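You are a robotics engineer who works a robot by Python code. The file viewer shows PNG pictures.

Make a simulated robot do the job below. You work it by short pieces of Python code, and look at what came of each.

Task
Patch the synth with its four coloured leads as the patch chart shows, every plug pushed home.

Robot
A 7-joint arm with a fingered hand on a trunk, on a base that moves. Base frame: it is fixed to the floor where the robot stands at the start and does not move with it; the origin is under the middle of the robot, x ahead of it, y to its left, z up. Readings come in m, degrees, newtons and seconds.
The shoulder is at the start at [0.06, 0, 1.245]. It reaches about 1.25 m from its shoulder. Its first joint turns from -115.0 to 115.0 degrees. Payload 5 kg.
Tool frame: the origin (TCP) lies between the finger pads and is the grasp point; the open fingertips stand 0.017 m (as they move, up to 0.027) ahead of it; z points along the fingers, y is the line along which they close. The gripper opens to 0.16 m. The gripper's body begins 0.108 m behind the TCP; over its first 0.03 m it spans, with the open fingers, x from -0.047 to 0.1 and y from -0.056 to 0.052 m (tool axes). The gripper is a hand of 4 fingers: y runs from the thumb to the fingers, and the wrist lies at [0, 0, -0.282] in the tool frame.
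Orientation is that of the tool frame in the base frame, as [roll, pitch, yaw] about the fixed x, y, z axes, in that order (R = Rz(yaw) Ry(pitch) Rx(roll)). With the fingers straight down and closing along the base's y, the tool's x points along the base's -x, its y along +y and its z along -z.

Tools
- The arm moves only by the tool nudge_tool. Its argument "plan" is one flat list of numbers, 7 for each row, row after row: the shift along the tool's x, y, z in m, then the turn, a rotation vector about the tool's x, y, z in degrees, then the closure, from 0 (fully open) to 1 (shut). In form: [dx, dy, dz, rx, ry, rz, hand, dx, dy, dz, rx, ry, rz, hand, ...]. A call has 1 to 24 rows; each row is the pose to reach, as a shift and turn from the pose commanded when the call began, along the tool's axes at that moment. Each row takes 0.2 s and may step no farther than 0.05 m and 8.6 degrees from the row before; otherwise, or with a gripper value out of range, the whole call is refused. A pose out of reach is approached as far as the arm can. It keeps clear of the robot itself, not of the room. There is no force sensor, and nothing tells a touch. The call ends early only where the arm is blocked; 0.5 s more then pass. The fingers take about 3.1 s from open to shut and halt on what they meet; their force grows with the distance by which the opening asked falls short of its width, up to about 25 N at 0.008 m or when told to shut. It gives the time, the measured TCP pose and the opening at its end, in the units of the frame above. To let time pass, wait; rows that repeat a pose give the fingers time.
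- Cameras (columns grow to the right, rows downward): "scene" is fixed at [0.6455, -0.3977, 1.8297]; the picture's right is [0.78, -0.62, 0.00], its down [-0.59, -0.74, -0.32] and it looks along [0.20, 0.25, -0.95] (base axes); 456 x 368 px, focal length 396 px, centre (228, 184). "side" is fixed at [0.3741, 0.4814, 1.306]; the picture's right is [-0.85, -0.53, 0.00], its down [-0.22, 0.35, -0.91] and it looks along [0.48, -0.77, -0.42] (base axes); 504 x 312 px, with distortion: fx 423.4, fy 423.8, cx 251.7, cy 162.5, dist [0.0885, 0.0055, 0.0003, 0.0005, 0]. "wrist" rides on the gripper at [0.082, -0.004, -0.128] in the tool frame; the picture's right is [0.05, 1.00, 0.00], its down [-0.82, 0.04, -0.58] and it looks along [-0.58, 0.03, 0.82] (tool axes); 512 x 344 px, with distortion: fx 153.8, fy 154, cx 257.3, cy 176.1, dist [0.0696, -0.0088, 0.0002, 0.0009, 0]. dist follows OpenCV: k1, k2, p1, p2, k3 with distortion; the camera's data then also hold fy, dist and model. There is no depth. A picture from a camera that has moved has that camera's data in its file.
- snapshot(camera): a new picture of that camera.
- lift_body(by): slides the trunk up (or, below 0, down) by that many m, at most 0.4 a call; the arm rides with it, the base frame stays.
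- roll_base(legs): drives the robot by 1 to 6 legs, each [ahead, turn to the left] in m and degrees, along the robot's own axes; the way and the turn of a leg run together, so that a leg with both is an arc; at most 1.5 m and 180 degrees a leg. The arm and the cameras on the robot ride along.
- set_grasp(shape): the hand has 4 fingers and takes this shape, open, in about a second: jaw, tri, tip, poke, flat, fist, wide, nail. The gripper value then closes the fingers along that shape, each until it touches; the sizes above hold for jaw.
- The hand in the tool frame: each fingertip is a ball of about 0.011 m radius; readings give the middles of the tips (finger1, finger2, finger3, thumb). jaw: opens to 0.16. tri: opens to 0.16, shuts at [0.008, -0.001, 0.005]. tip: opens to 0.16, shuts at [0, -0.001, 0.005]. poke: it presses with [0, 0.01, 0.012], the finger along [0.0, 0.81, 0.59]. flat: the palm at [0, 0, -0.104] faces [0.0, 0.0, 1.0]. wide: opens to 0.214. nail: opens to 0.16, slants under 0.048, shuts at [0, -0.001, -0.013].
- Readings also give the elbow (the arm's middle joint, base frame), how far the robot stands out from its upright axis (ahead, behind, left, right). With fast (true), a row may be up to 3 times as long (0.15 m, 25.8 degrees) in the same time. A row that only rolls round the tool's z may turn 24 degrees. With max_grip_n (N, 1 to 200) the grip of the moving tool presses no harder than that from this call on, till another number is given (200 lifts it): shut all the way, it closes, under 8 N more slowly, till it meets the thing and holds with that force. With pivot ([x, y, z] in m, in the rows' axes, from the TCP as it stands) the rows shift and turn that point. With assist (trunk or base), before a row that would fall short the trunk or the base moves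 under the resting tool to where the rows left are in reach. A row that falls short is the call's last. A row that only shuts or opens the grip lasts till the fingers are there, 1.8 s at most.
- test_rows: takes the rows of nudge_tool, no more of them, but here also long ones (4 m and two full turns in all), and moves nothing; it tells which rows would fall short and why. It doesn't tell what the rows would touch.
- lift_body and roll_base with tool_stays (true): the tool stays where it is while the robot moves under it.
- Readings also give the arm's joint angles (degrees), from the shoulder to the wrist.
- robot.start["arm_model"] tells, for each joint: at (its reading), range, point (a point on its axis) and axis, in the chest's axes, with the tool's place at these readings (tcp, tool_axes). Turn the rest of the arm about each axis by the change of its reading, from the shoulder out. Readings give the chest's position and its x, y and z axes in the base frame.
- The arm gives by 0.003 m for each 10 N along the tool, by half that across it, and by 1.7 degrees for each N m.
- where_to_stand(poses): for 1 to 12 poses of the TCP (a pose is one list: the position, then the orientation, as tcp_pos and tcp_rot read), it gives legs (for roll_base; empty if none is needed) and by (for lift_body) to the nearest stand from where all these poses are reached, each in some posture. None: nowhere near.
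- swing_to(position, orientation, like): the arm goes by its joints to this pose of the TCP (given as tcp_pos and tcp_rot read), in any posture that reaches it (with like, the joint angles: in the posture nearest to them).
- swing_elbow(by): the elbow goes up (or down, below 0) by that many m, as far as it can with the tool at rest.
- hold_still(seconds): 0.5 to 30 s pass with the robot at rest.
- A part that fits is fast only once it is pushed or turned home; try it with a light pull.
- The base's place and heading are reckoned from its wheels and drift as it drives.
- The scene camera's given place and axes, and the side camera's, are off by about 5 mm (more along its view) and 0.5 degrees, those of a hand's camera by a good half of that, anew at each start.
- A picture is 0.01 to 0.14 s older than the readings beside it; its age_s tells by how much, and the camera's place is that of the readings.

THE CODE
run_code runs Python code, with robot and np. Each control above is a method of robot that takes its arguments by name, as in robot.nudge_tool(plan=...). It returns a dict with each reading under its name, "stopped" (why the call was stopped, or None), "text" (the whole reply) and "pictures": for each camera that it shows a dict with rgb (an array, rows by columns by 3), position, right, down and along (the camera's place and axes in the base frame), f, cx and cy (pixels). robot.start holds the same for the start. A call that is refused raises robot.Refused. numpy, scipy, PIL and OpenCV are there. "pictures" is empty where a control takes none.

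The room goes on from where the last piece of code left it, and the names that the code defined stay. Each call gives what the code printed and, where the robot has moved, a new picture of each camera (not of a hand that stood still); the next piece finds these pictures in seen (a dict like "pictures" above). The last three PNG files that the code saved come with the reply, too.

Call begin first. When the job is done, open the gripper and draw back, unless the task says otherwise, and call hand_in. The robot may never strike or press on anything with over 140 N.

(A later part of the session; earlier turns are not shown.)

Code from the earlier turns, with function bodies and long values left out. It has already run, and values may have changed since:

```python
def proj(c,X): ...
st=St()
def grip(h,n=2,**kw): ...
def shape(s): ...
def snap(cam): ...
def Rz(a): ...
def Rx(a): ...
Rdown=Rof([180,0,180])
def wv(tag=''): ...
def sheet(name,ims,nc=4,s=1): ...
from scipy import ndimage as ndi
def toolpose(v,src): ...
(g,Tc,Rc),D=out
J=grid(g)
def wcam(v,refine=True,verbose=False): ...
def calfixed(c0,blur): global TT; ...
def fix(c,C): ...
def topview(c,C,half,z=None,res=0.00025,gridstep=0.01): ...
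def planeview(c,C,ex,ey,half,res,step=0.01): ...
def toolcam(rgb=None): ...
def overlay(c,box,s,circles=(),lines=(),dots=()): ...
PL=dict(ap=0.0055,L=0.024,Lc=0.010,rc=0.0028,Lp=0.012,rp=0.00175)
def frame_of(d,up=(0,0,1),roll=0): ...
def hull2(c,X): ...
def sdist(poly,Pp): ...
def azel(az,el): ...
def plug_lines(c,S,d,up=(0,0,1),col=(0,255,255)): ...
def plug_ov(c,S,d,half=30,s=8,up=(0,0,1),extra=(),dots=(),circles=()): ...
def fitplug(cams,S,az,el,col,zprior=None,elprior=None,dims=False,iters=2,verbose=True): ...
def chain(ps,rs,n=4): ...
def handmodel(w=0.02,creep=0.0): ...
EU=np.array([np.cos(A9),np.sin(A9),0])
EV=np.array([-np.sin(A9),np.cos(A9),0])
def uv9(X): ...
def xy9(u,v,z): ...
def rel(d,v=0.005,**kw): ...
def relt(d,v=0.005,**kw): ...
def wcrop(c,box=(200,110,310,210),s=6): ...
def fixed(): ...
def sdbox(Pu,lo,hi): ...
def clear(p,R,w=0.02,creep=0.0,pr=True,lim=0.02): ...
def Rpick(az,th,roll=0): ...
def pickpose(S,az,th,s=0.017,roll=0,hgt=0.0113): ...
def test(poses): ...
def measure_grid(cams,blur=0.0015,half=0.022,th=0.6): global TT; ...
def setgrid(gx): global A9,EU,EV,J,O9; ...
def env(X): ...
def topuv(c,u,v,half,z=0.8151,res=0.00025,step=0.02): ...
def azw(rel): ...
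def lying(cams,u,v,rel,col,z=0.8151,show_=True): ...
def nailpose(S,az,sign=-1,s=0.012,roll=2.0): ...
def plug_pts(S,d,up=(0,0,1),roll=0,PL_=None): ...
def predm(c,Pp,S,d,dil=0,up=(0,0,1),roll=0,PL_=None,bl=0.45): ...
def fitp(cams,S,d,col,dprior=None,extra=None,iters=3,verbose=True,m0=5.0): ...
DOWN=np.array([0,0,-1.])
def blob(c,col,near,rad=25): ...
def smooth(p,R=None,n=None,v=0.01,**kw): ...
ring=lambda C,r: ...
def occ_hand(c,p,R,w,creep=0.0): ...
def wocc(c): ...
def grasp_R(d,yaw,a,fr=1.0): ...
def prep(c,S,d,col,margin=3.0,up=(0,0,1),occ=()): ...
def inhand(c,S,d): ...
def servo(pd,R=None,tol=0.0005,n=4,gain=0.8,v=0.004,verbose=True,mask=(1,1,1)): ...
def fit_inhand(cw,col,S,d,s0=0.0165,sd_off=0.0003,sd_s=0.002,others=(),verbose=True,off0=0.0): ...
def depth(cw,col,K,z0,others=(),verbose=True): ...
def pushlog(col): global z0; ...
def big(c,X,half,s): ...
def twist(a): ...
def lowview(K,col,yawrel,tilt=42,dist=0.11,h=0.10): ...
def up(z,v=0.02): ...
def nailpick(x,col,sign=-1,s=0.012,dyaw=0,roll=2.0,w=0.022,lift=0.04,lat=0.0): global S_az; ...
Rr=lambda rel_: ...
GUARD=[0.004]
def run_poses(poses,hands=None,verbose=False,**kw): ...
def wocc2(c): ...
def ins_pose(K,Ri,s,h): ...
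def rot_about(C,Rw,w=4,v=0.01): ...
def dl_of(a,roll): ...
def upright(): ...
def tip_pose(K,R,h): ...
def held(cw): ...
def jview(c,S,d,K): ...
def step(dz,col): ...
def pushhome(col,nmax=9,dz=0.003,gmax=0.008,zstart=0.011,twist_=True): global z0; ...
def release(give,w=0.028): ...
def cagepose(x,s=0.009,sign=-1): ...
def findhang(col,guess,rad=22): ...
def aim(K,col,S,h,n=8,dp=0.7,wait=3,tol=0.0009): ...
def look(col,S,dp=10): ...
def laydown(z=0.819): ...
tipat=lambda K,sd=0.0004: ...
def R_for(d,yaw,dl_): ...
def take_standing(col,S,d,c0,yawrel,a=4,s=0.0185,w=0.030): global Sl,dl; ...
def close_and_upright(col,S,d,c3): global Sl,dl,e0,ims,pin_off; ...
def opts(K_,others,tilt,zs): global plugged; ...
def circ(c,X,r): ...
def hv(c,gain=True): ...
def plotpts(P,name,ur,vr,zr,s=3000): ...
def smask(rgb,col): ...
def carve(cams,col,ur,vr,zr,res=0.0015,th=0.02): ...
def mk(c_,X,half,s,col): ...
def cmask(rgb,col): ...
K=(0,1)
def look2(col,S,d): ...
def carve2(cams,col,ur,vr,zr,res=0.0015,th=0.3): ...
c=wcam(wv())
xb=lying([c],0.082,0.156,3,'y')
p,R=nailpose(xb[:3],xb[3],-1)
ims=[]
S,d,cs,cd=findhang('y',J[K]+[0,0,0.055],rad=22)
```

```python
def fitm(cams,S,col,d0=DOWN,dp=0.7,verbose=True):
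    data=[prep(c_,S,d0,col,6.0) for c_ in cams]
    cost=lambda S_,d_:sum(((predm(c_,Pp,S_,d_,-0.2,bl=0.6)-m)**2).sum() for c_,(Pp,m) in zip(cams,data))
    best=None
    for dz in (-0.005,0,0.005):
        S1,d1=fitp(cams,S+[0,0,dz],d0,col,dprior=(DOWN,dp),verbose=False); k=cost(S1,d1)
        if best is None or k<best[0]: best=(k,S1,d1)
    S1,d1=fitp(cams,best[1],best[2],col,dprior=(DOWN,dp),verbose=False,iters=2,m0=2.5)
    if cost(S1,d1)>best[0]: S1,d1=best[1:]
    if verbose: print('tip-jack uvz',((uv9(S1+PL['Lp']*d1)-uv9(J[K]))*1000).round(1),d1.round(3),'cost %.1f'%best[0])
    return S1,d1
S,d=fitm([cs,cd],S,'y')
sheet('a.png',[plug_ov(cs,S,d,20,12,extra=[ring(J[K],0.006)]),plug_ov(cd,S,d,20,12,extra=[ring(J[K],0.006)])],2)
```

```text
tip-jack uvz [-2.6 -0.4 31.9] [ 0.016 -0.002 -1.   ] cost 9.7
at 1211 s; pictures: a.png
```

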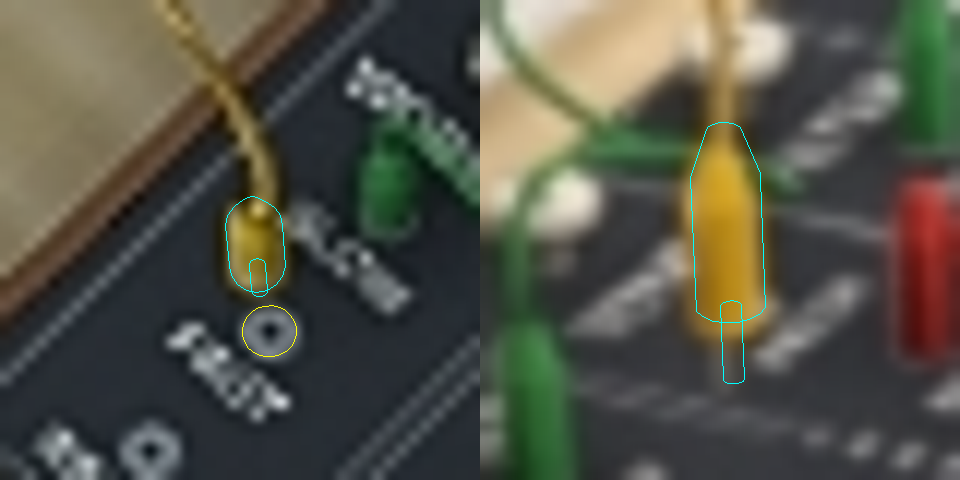

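```python
def mk2(c_,S,d,col,half=20,s=12):
    c2=dict(c_); m=(cmask(c_['rgb'],col)*255).astype(np.uint8); c2['rgb']=np.dstack([m]*3); return plug_ov(c2,S,d,half,s)
sheet('a.png',[mk2(cs,S,d,'y'),mk2(cd,S,d,'y')],2)
u=proj(cd,S).astype(int); print(cd['rgb'][u[1]-16:u[1]+6:2,u[0]-4:u[0]+5:2].tolist())
```

```text
[[[49, 47, 44], [73, 60, 36], [157, 130, 77], [88, 79, 63], [51, 49, 51]], [[44, 52, 41], [70, 57, 23], [149, 122, 65], [57, 50, 37], [49, 49, 52]], [[75, 104, 65], [131, 116, 45], [182, 148, 62], [61, 57, 26], [65, 71, 66]], [[61, 63, 32], [177, 144, 52], [211, 169, 48], [109, 103, 32], [86, 108, 80]], [[105, 89, 60], [192, 151, 53], [210, 163, 37], [170, 143, 59], [56, 65, 39]], [[84, 68, 39], [173, 132, 40], [185, 139, 23], [175, 140, 57], [62, 56, 40]], [[147, 134, 113], [154, 115, 37], [181, 136, 25], [177, 141, 55], [59, 52, 36]], [[176, 164, 148], [146, 110, 40], [180, 133, 23], [181, 142, 53], [64, 55, 36]], [[87, 76, 62], [135, 99, 30], [177, 131, 22], [187, 149, 59], [93, 82, 62]], [[66, 57, 47], [135, 103, 43], [175, 133, 34], [184, 151, 74], [110, 101, 83]], [[59, 57, 56], [78, 65, 44], [116, 94, 55], [81, 66, 39], [126, 122, 116]]]
at 1211 s; pictures: a.png
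```

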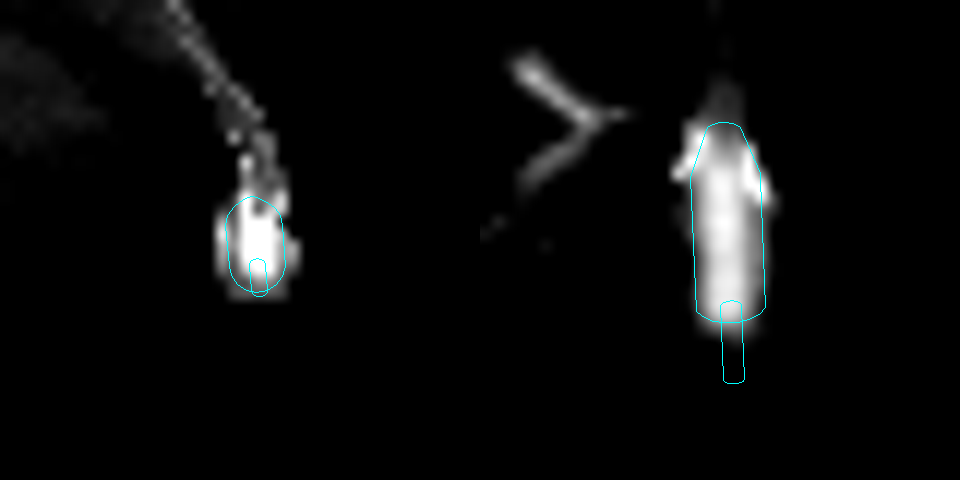

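```python
cmask0=cmask
def cmask(rgb,col):
    if col=='Y':
        a=rgb.astype(np.float32); R,G,B=a[...,0],a[...,1],a[...,2]
        return np.clip((np.minimum(R,1.35*G)-B-15)/105,0,1)
    return cmask0(rgb,col)
S,d=fitm([cs,cd],S,'Y')
def nudge_hang(col,S,h,gain=1.0,bob=0.006,wait=3):
    e=S+PL['Lp']*DOWN-J[K]; dv=-(e-[0,0,h])*np.array([gain,gain,1]); p0=st.p+dv
    if bob: smooth(p0+[0,0,bob],n=5)
    smooth(p0,n=6); st.r=robot.hold_still(seconds=wait); cs,cd=fixed(); S,d=fitm([cs,cd],S+dv,col); return S,d,cs,cd
S,d,cs,cd=nudge_hang('Y',S,0.008,bob=0.012)
S,d,cs,cd=nudge_hang('Y',S,0.003,bob=0.008)
sheet('a.png',[plug_ov(cs,S,d,20,12,extra=[ring(J[K],0.006)]),plug_ov(cd,S,d,20,12,extra=[ring(J[K],0.006)])],2)
```

```text
tip-jack uvz [-2.8  0.4 29.8] [-0.    -0.001 -1.   ] cost 3.8
tip-jack uvz [-2.9  1.7  8.8] [-0.001  0.002 -1.   ] cost 2.8
tip-jack uvz [-2.9  1.6  8.8] [-0.003  0.001 -1.   ] cost 2.6
at 1223 s; pictures: scene, wrist, side, a.png
```

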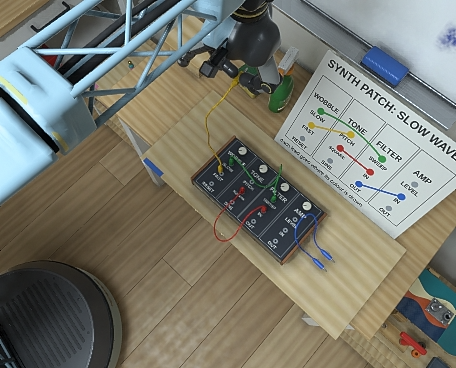

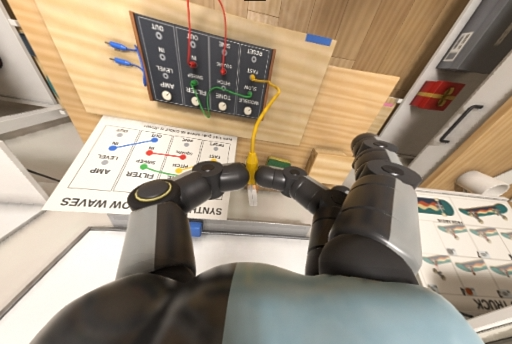

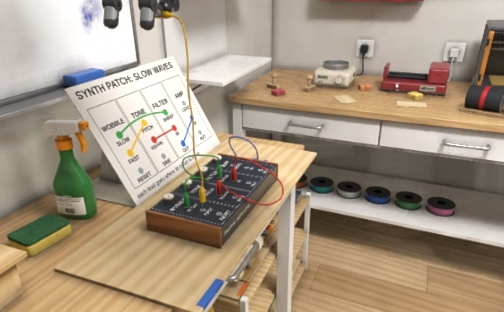

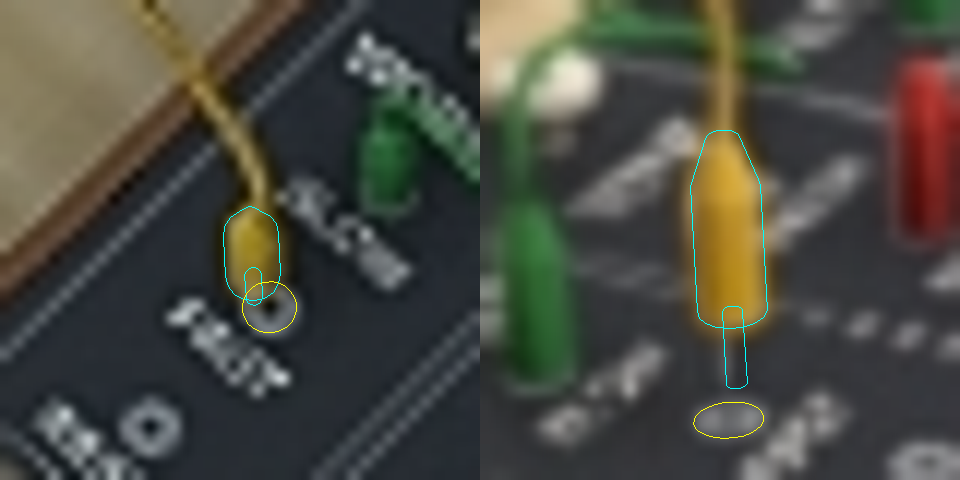

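```python
def bob(h=0.018,wait=2.5,col='Y',dv=(0,0,0)):
    global S,d,cs,cd
    p0=st.p+np.array(dv,float); smooth(p0+[0,0,h],n=6); smooth(p0,n=7); st.r=robot.hold_still(seconds=wait); cs,cd=fixed(); S,d=fitm([cs,cd],S+np.array(dv),col); print('   hand-plug',((st.p-S)*1000).round(1))
print('   hand-plug',((st.p-S)*1000).round(1))
S=S+[0.003,-0.001,-0.005]; bob()
sheet('a.png',[plug_ov(cs,S,d,20,12,extra=[ring(J[K],0.006)]),plug_ov(cd,S,d,20,12,extra=[ring(J[K],0.006)])],2)
```

```text
hand-plug [ 57.3  11.9 350.3]
tip-jack uvz [0.3 1.6 2.7] [-0.005  0.003 -1.   ] cost 3.3
   hand-plug [ 54.2  11.5 356.4]
at 1229 s; pictures: scene, wrist, side, a.png
```

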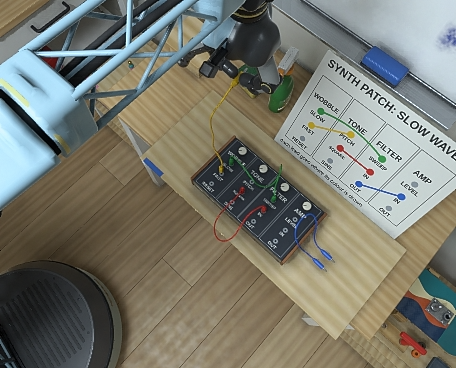

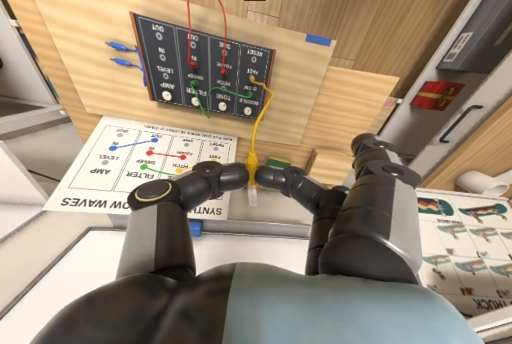

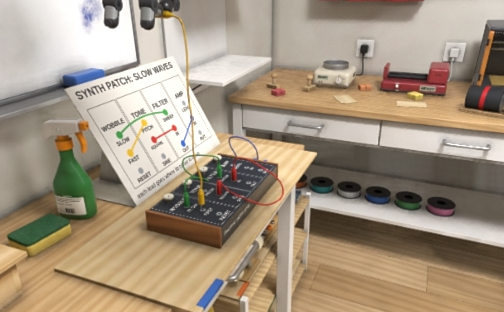

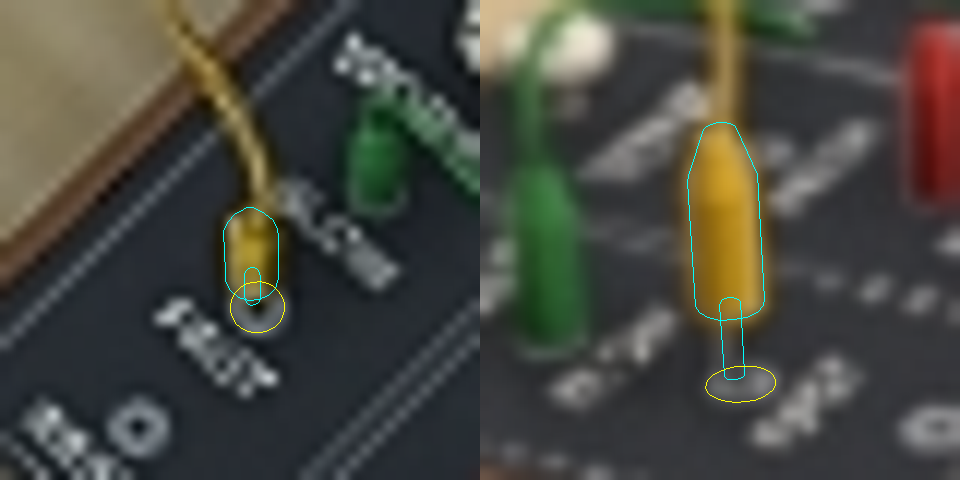

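```python
dv=-0.0013*EV-0.0002*EU+[0,0,-0.0065]
p0=st.p+dv; smooth(p0+[0,0,0.024],n=7); smooth(p0,n=10); st.r=robot.hold_still(seconds=1.5)
cs,cd=fixed(); S,d=fitm([cs,cd],J[K]+[0,0,0.0125],'Y',dp=5)
ims=[]; S,d=look2('Y',S,d)
sheet('a.png',[plug_ov(cs,S,d,20,12,extra=[ring(J[K],0.006)]),plug_ov(cd,S,d,20,12,extra=[ring(J[K],0.006)])],2)
```

```text
tip-jack uvz [-1.8  1.4 -0.2] [ 0.088  0.035 -0.996] cost 2.8
free tip [-1.8  1.4 -0.2] lean 5.4 | tied lean (top toward u,v) [-7.1  1.2]
at 1235 s; pictures: scene, wrist, side, a.png
```

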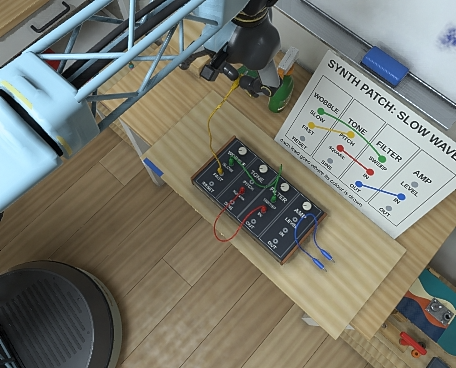

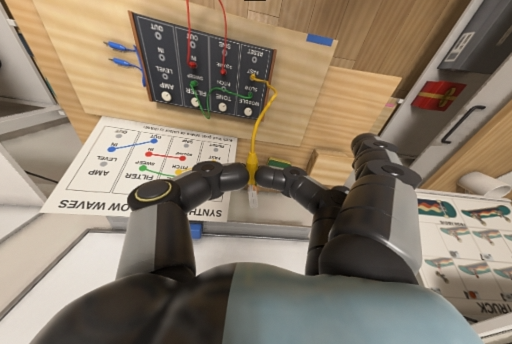

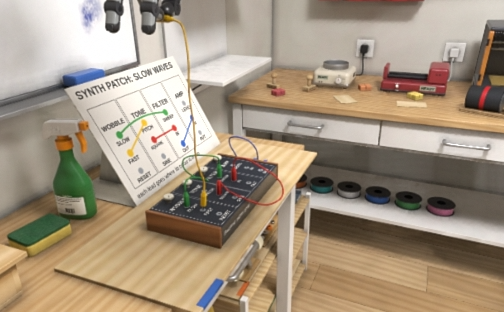

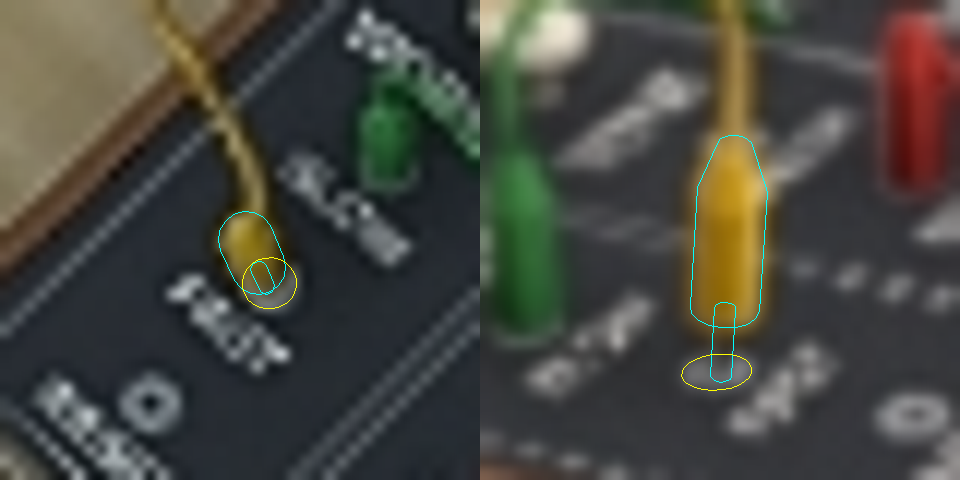

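```python
p_in=st.p.copy(); ims=[]
for dz in (0.005,0.007):
    smooth(st.p-[0,0,dz],n=4); st.r=robot.hold_still(seconds=1.0); S,d=look2('Y',S,d)
sheet('a.png',ims,4)
```

```text
free tip [-2.2  1.6 -0.2] lean 8.7 | tied lean (top toward u,v) [-10.   -0.5]
free tip [-2.4  2.3  0.2] lean 9.4 | tied lean (top toward u,v) [-10.6  -0.5]
at 1239 s; pictures: scene, wrist, side, a.png
```

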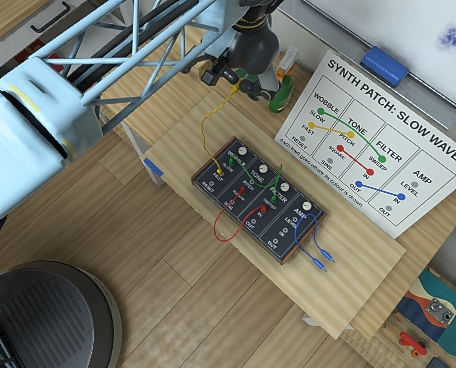

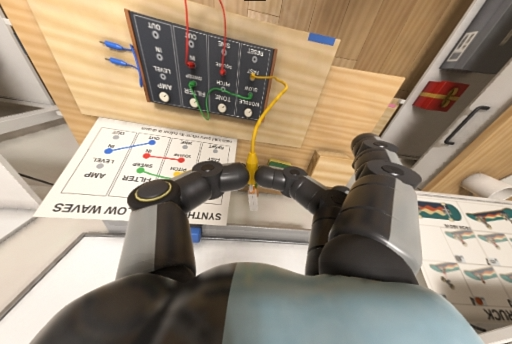

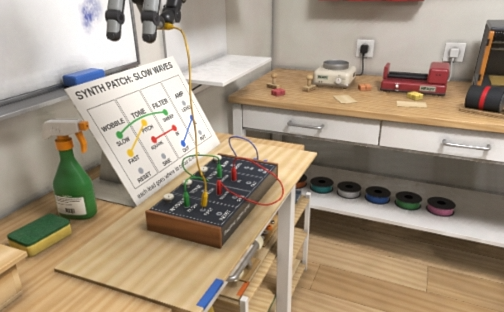

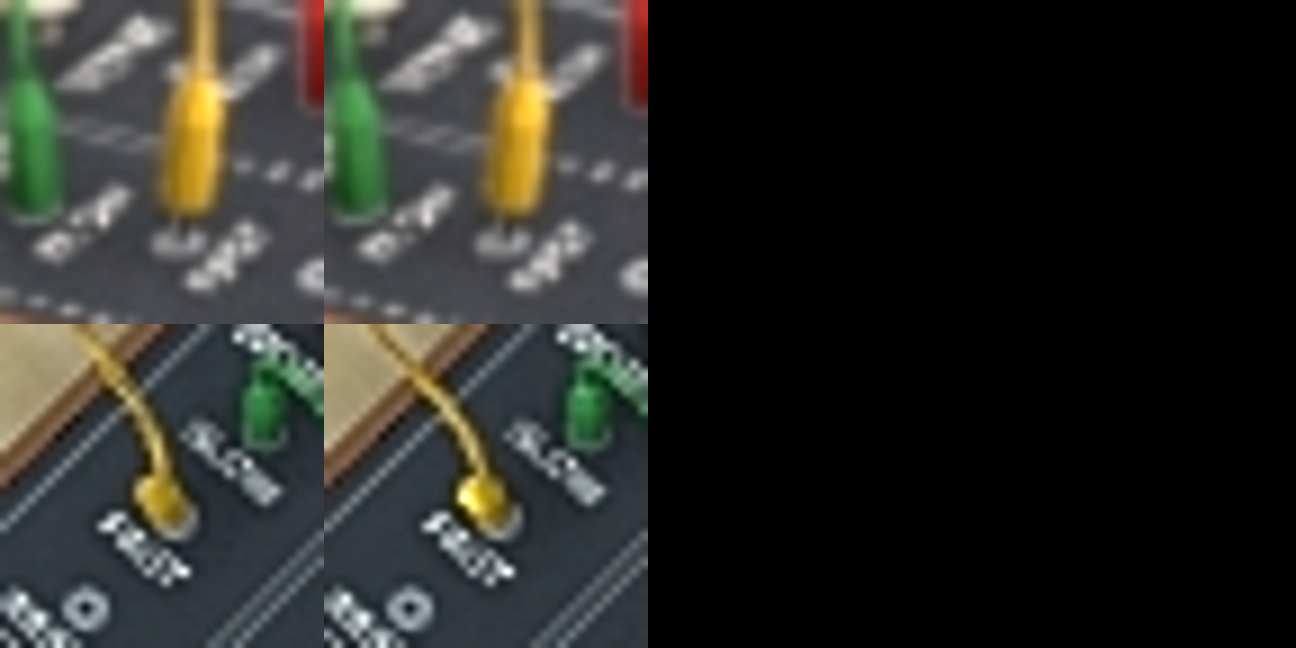

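```python
ims=[]; big_=[]
for w_,yw in [((-0.04,-0.02,1.17),0),((-0.12,-0.04,1.11),5),((-0.18,-0.02,1.03),20)]:
    smooth(xy9(*w_),Rz(g[3]+yw)@Rx(2.5)@Rdown,v=0.006); S,d=look2('Y',S,d); big_.append(np.concatenate([snap('scene')['rgb'][90:300,110:330],snap('side')['rgb'][70:280,130:350]],0))
sheet('a.png',ims,4); sheet('b.png',big_,3,2.5)
```

```text
free tip [-2.2  1.3  1.2] lean 11.9 | tied lean (top toward u,v) [-12.   0.]
free tip [-3.8  4.9  0.4] lean 12.7 | tied lean (top toward u,v) [-9.2 -9.3]
free tip [ 2.1  3.6 -0.7] lean 20.1 | tied lean (top toward u,v) [-14.2 -13.8]
at 1249 s; pictures: scene, wrist, side, a.png, b.png
```

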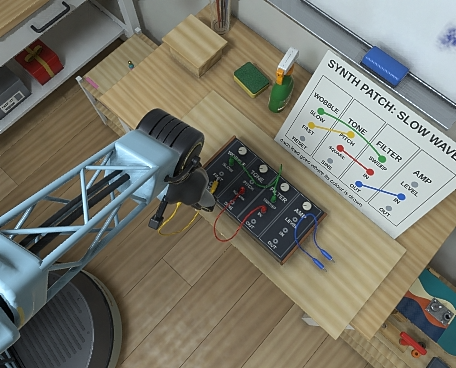

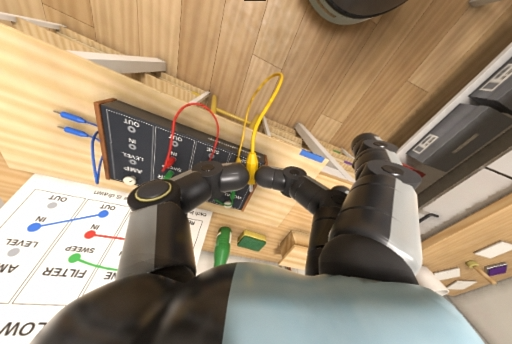

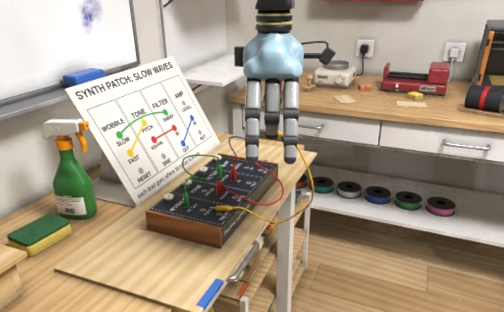

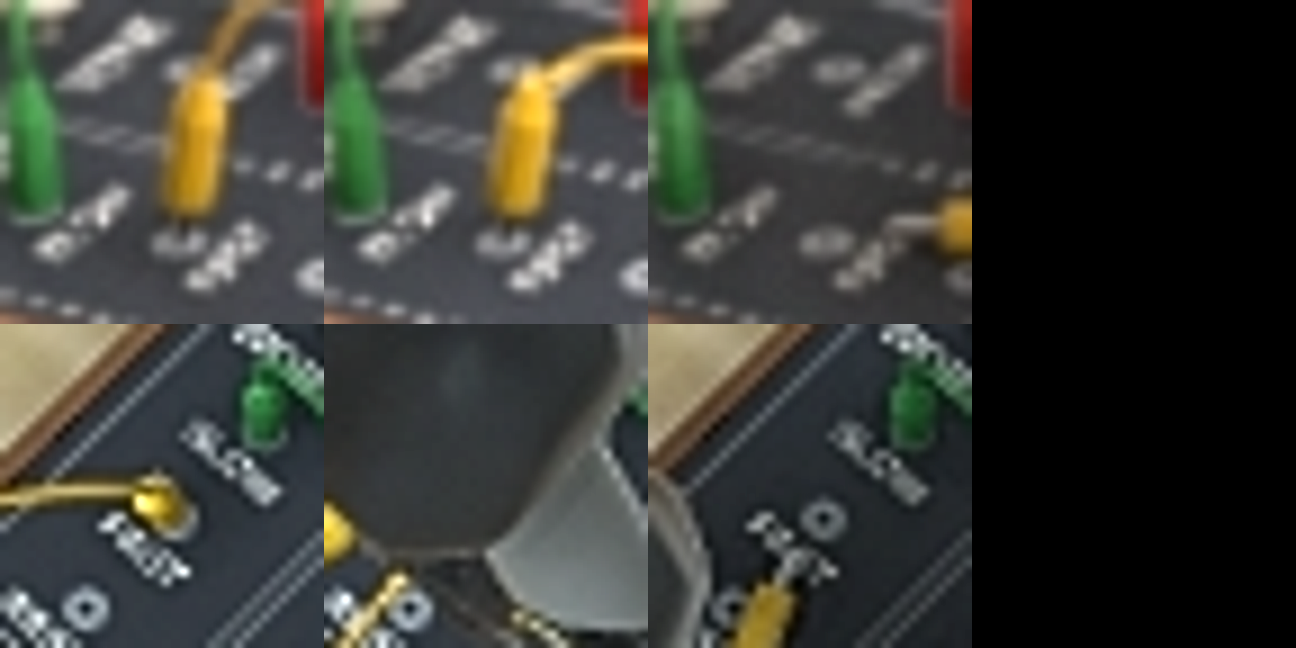

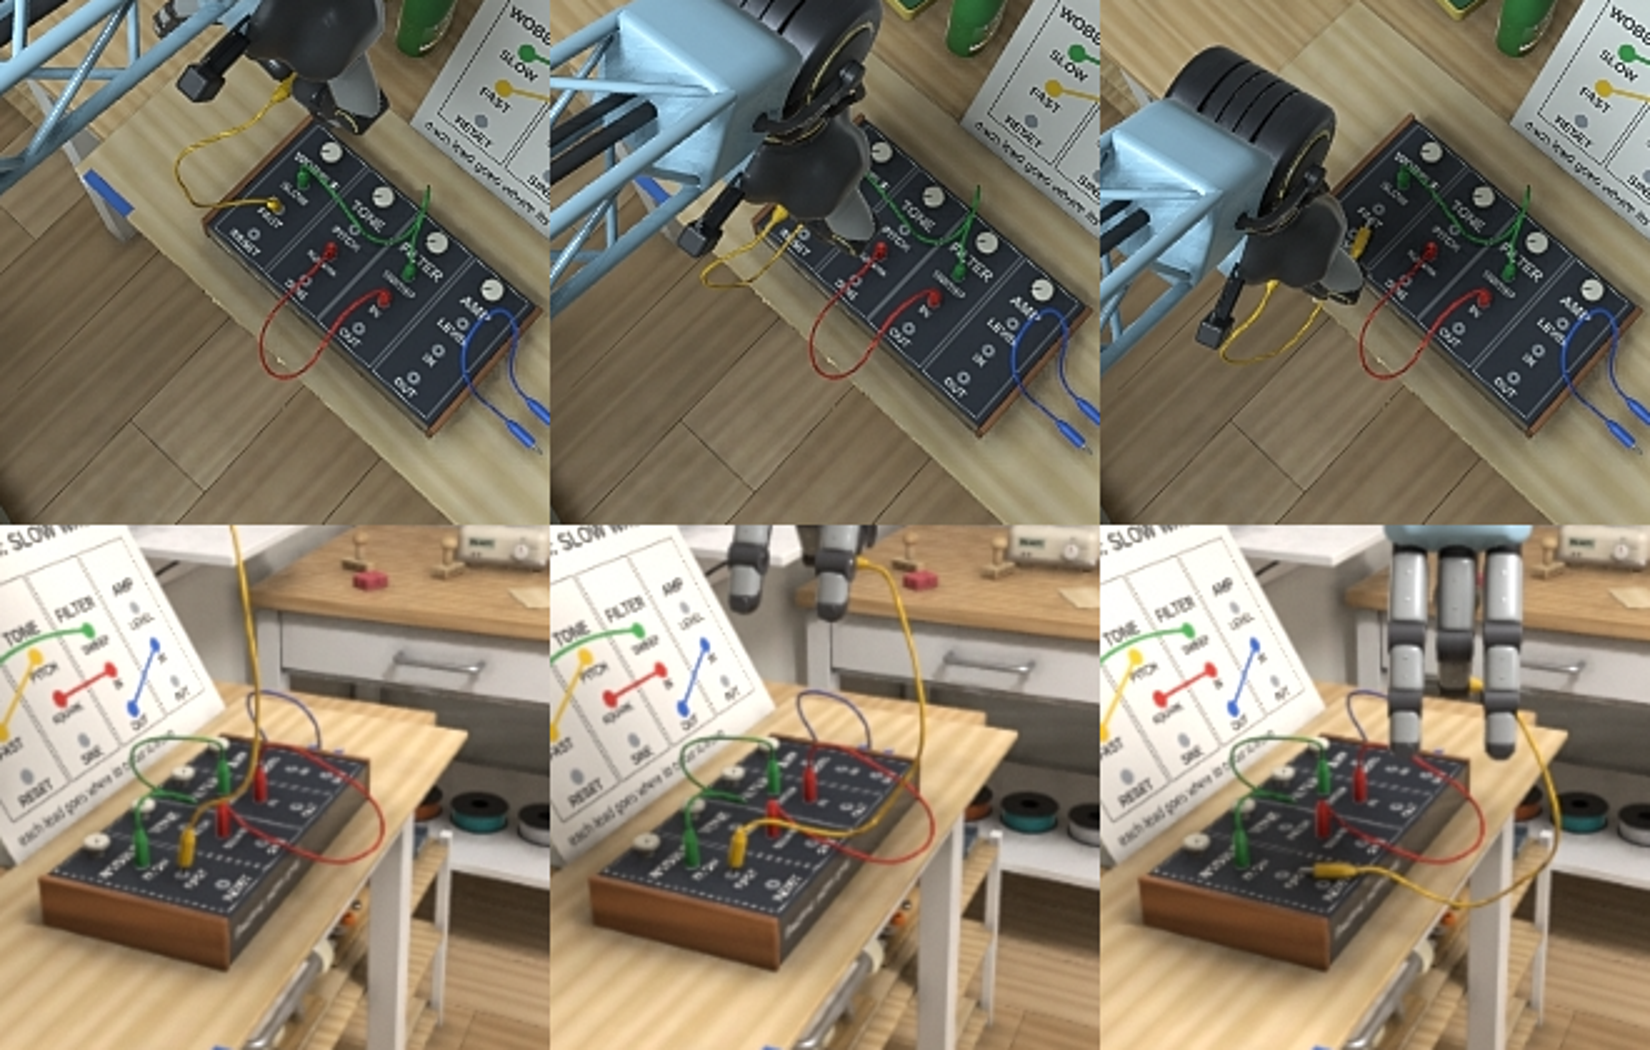

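```python
Ry_=Rz(g[3]+6.9)@Rx(2.5)@Rdown
smooth(xy9(-0.07,0.0,1.17),Ry_,v=0.008); smooth(xy9(-0.03,0.0,1.235),Ry_,v=0.006); smooth(p_in+[0,0,0.035],Ry_,n=14); st.r=robot.hold_still(seconds=4)
cs,cd=fixed(); S,d=fitm([cs,cd],J[K]+[0,0,0.045],'Y'); print('   hand-plug',((st.p-S)*1000).round(1))
sheet('a.png',[plug_ov(cs,S,d,20,12,extra=[ring(J[K],0.006)]),plug_ov(cd,S,d,20,12,extra=[ring(J[K],0.006)])],2)
```

```text
tip-jack uvz [-3.8 -0.2 30.3] [-0.006  0.001 -1.   ] cost 3.5
   hand-plug [ 58.   12.5 357.3]
at 1265 s; pictures: scene, wrist, side, a.png
```

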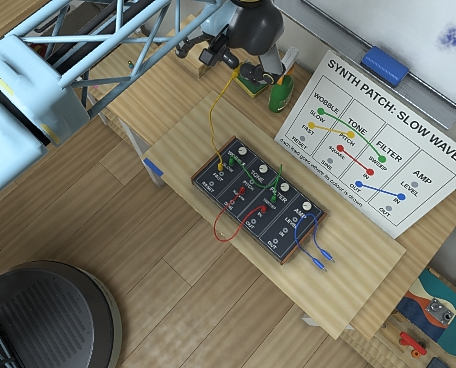

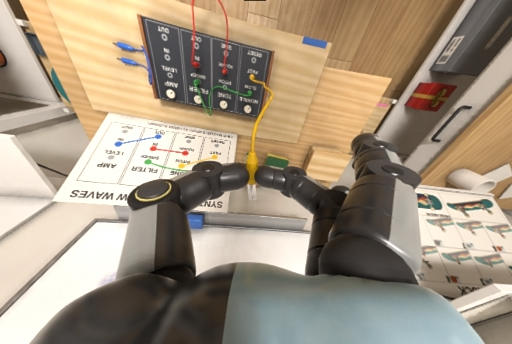

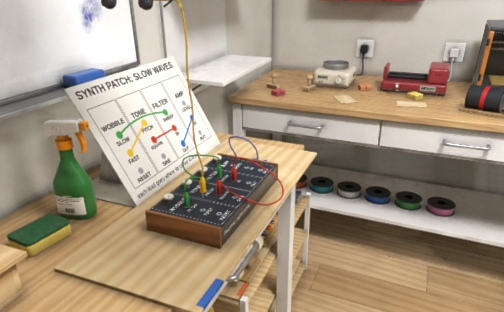

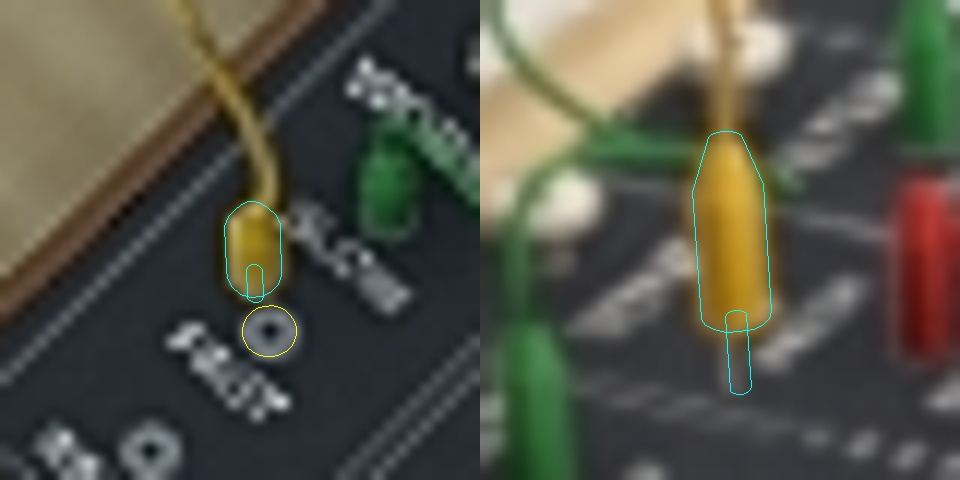

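```python
for i in range(4):
    e=S+PL['Lp']*DOWN-J[K]
    if np.linalg.norm(e[:2])<0.0009 and abs(e[2]-0.002)<0.0015: break
    dv=-(e-[0,0,0.002])*np.array([0.8,0.8,1]); p0=st.p+dv
    smooth(np.r_[p0[:2],max(st.p[2]+0.012,p0[2]+0.016)],n=9); smooth(p0,n=10); st.r=robot.hold_still(seconds=2)
    cs,cd=fixed(); S,d=fitm([cs,cd],S+dv,'Y'); print('   hand-plug',((st.p-S)*1000).round(1))
sheet('a.png',[plug_ov(cs,S,d,20,12,extra=[ring(J[K],0.006)]),plug_ov(cd,S,d,20,12,extra=[ring(J[K],0.006)])],2)
```

```text
tip-jack uvz [3.  0.7 2.2] [-0.     0.006 -1.   ] cost 4.2
   hand-plug [ 54.3  11.3 357.1]
tip-jack uvz [ 0.8 -0.4  2. ] [ 0.001  0.003 -1.   ] cost 3.3
   hand-plug [ 54.1  11.8 357.2]
tip-jack uvz [ 1.6 -0.5  2.5] [-0.005  0.002 -1.   ] cost 3.8
   hand-plug [ 52.5  12.  356.6]
tip-jack uvz [-0.6  0.   1.8] [-0.002  0.005 -1.   ] cost 2.7
   hand-plug [ 53.5  12.1 356.8]
at 1291 s; pictures: scene, wrist, side, a.png
```

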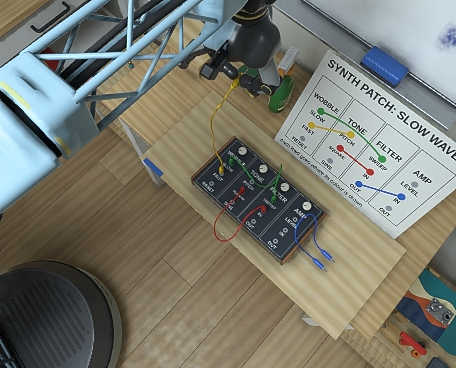

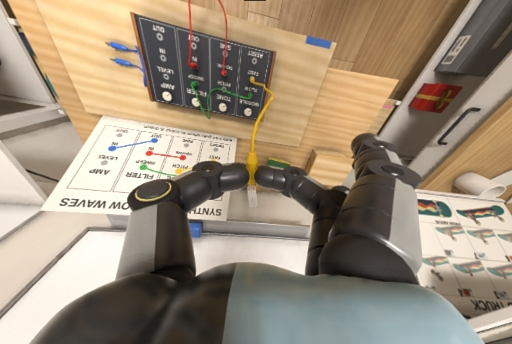

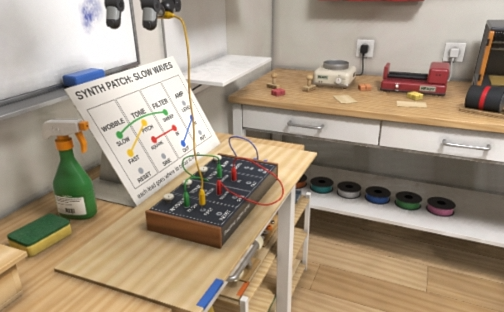

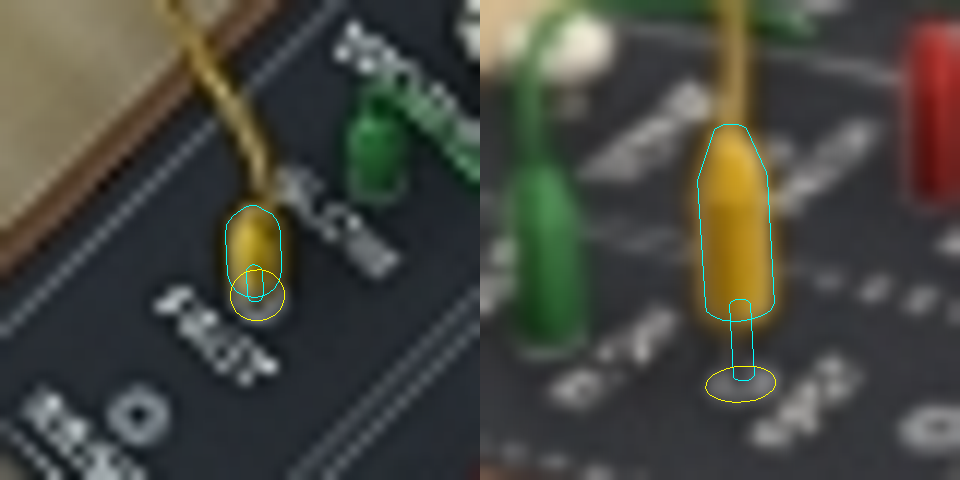

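```python
p_in=st.p.copy(); ims=[]
for dz in (0.006,0.006,0.008):
    smooth(st.p-[0,0,dz],n=4); st.r=robot.hold_still(seconds=1.0); S,d=look2('Y',S,d)
sheet('a.png',ims,4)
```

```text
free tip [-0.7  0.4  1.7] lean 1.4 | tied lean (top toward u,v) [-0.4 -0.8]
free tip [-0.4 -0.1  1.8] lean 0.4 | tied lean (top toward u,v) [-0.7 -0.3]
free tip [-0.6 -0.2  1.8] lean 0.1 | tied lean (top toward u,v) [-0.6 -0. ]
at 1298 s; pictures: scene, wrist, side, a.png
```

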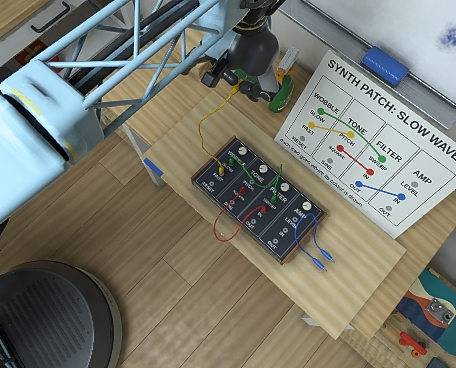

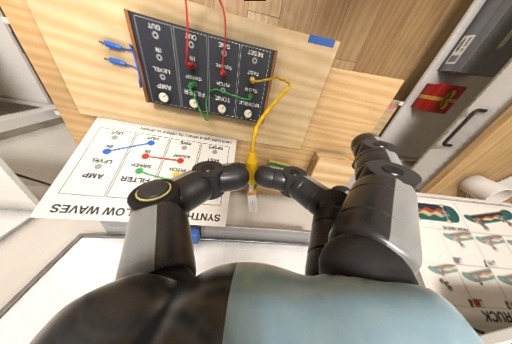

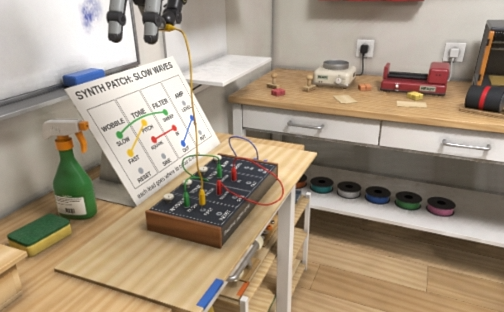

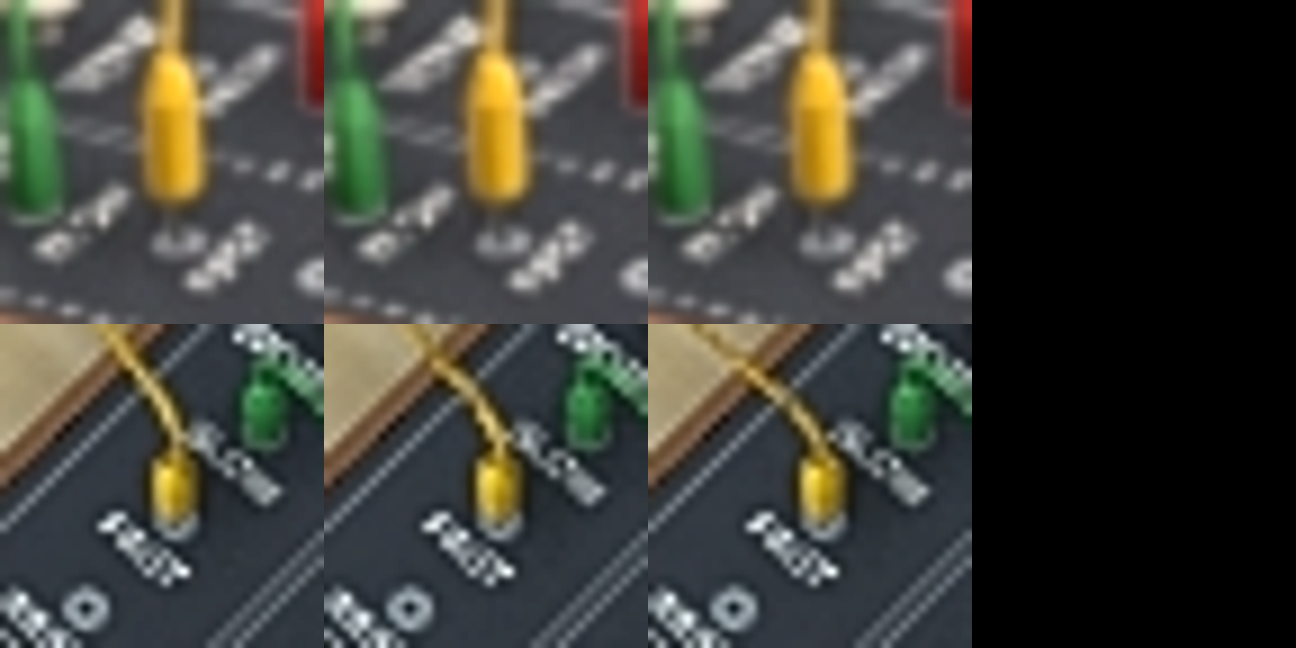

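```python
ims=[]
for w_ in [(0.025,0.04,1.17),(0.035,0.10,1.11),(0.06,0.155,1.01)]:
    smooth(xy9(*w_),v=0.006); S,d=look2('Y',S,d)
sheet('a.png',ims,4)
```

```text
free tip [ 0.2 -0.9 -1.1] lean 9.1 | tied lean (top toward u,v) [-3.8 -9.5]
free tip [ 0.4 -0.6 -1.4] lean 10.4 | tied lean (top toward u,v) [ -3.3 -11.4]
free tip [ 0.4 -0.8 -1.4] lean 9.7 | tied lean (top toward u,v) [-4.1 -9.5]
at 1308 s; pictures: scene, wrist, side, a.png
```

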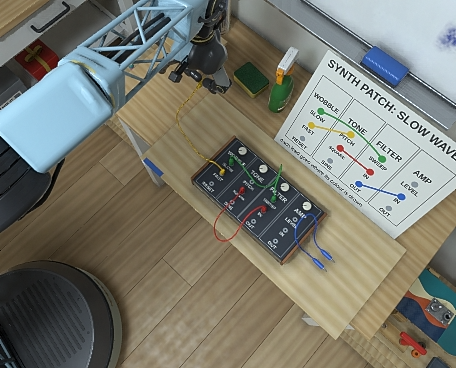

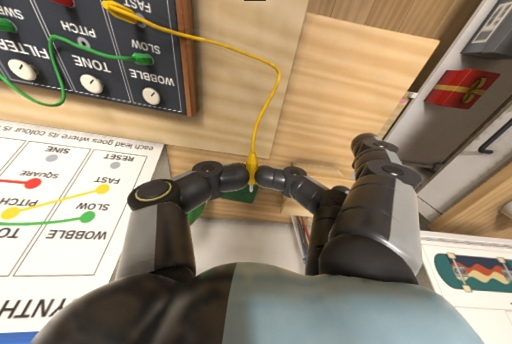

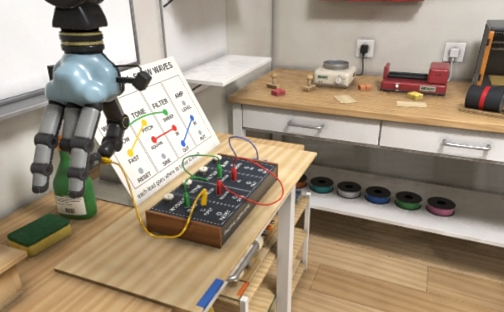

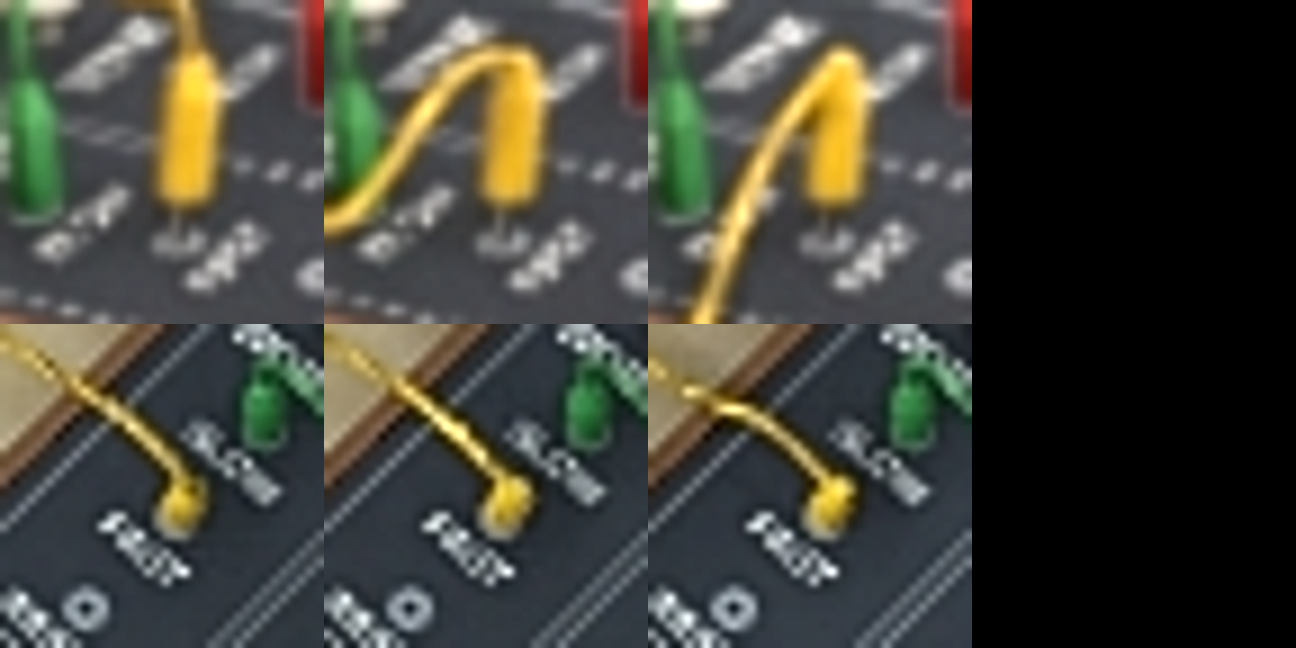

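```python
ims=[]; Ry2=Rz(g[3]+12)@Rx(2.5)@Rdown
clear(xy9(0.112,0.178,0.819),Ry2,0.024,0,lim=0.04)
smooth(xy9(0.10,0.172,0.925),Ry2,v=0.006); S,d=look2('Y',S,d)
GUARD[0]=0
smooth(xy9(0.112,0.178,0.84),v=0.005); S,d=look2('Y',S,d)
sheet('a.png',ims,4)
```

```text
{'thumbtip': (-7.9, 'board'), 'fingtip': (-5.8, 'board'), 'thumb': (6.8, 'board'), 'fing': (8.1, 'board'), 'idle1': (23.6, 'bench'), 'idle3': (5.6, 'box')}
free tip [-0.2 -1.5 -1.1] lean 7.0 | tied lean (top toward u,v) [ 5.  -7.4]
free tip [-0.8 -1.2 -1.1] lean 11.4 | tied lean (top toward u,v) [ 9.5 -7. ]
at 1315 s; pictures: scene, wrist, side, a.png
```

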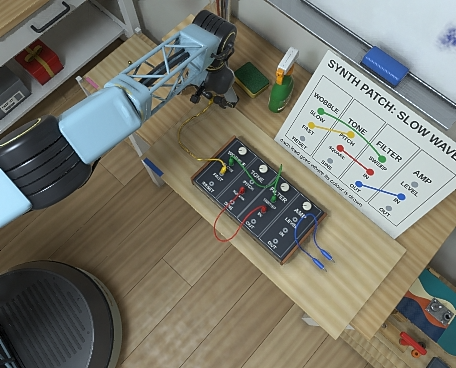

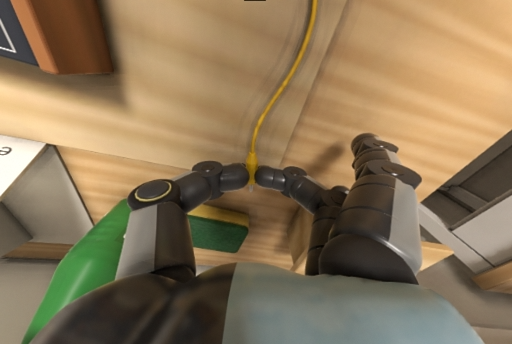

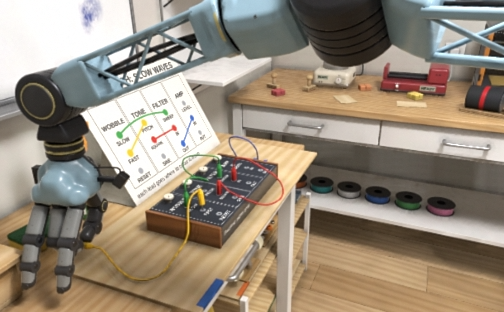

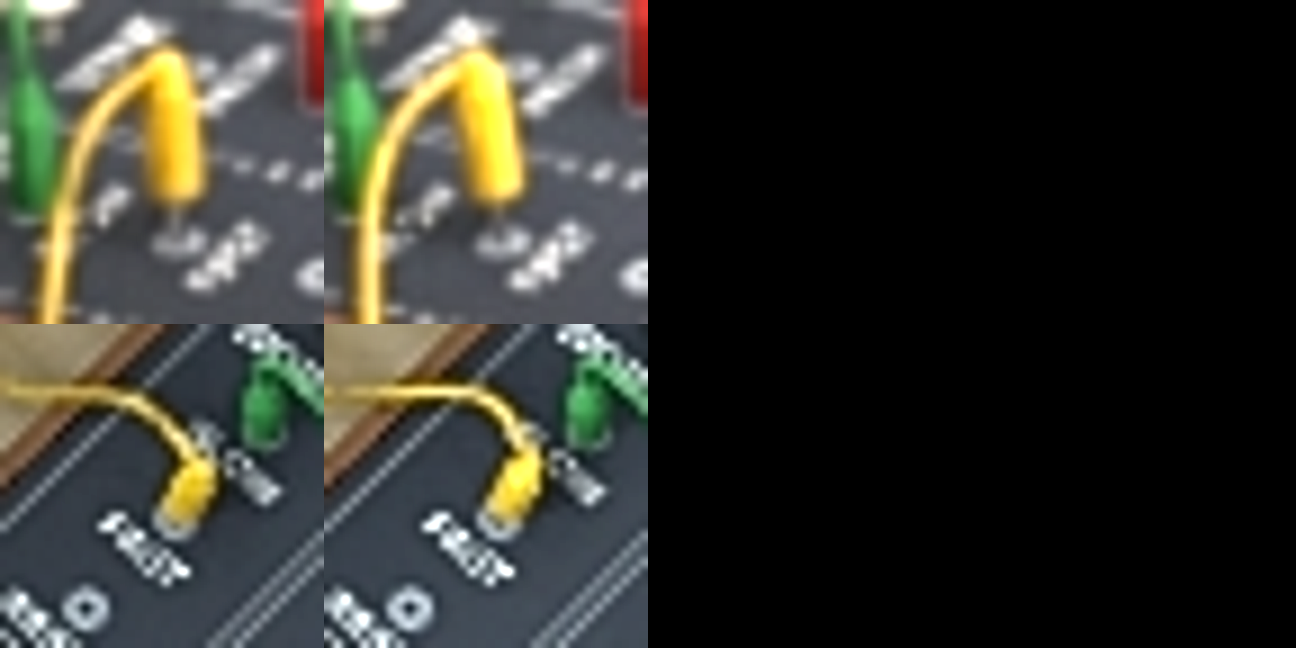

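```python
def ridge(rgb,col):
    a=rgb.astype(np.float32); R,G,B=a[...,0],a[...,1],a[...,2]
    Y={'y':np.minimum(R,1.35*G)-B,'b':B-R,'g':G-np.maximum(R,B),'r':R-G}[col]
    return Y-ndi.median_filter(Y,9)
def carve3(cams,col,ur,vr,zr,res=0.0015,th=12):
    U,V,Z=np.meshgrid(np.arange(*ur,res),np.arange(*vr,res),np.arange(*zr,res),indexing='ij')
    X=(J[(0,0)]*[1,1,0]+U[...,None]*EU+V[...,None]*EV+Z[...,None]*np.array([0,0,1.])).reshape(-1,3); sc=np.full(len(X),999.)
    for c_ in cams:
        m=ridge(c_['rgb'],col); P=proj(c_,X); sc=np.minimum(sc,ndi.map_coordinates(m,[P[:,1],P[:,0]],order=1,cval=0.0))
    k=sc>th; return np.c_[U.ravel()[k],V.ravel()[k],Z.ravel()[k],sc[k]],X[k]
cs,cd=fixed(); rg=((-0.12,0.08),(-0.03,0.22),(0.805,0.92))
P,XC=carve3([cs,cd],'y',*rg); print(len(P)); plotpts(P,'a.png',*rg,s=3500)
```

```text
15771
at 1315 s; pictures: a.png
```

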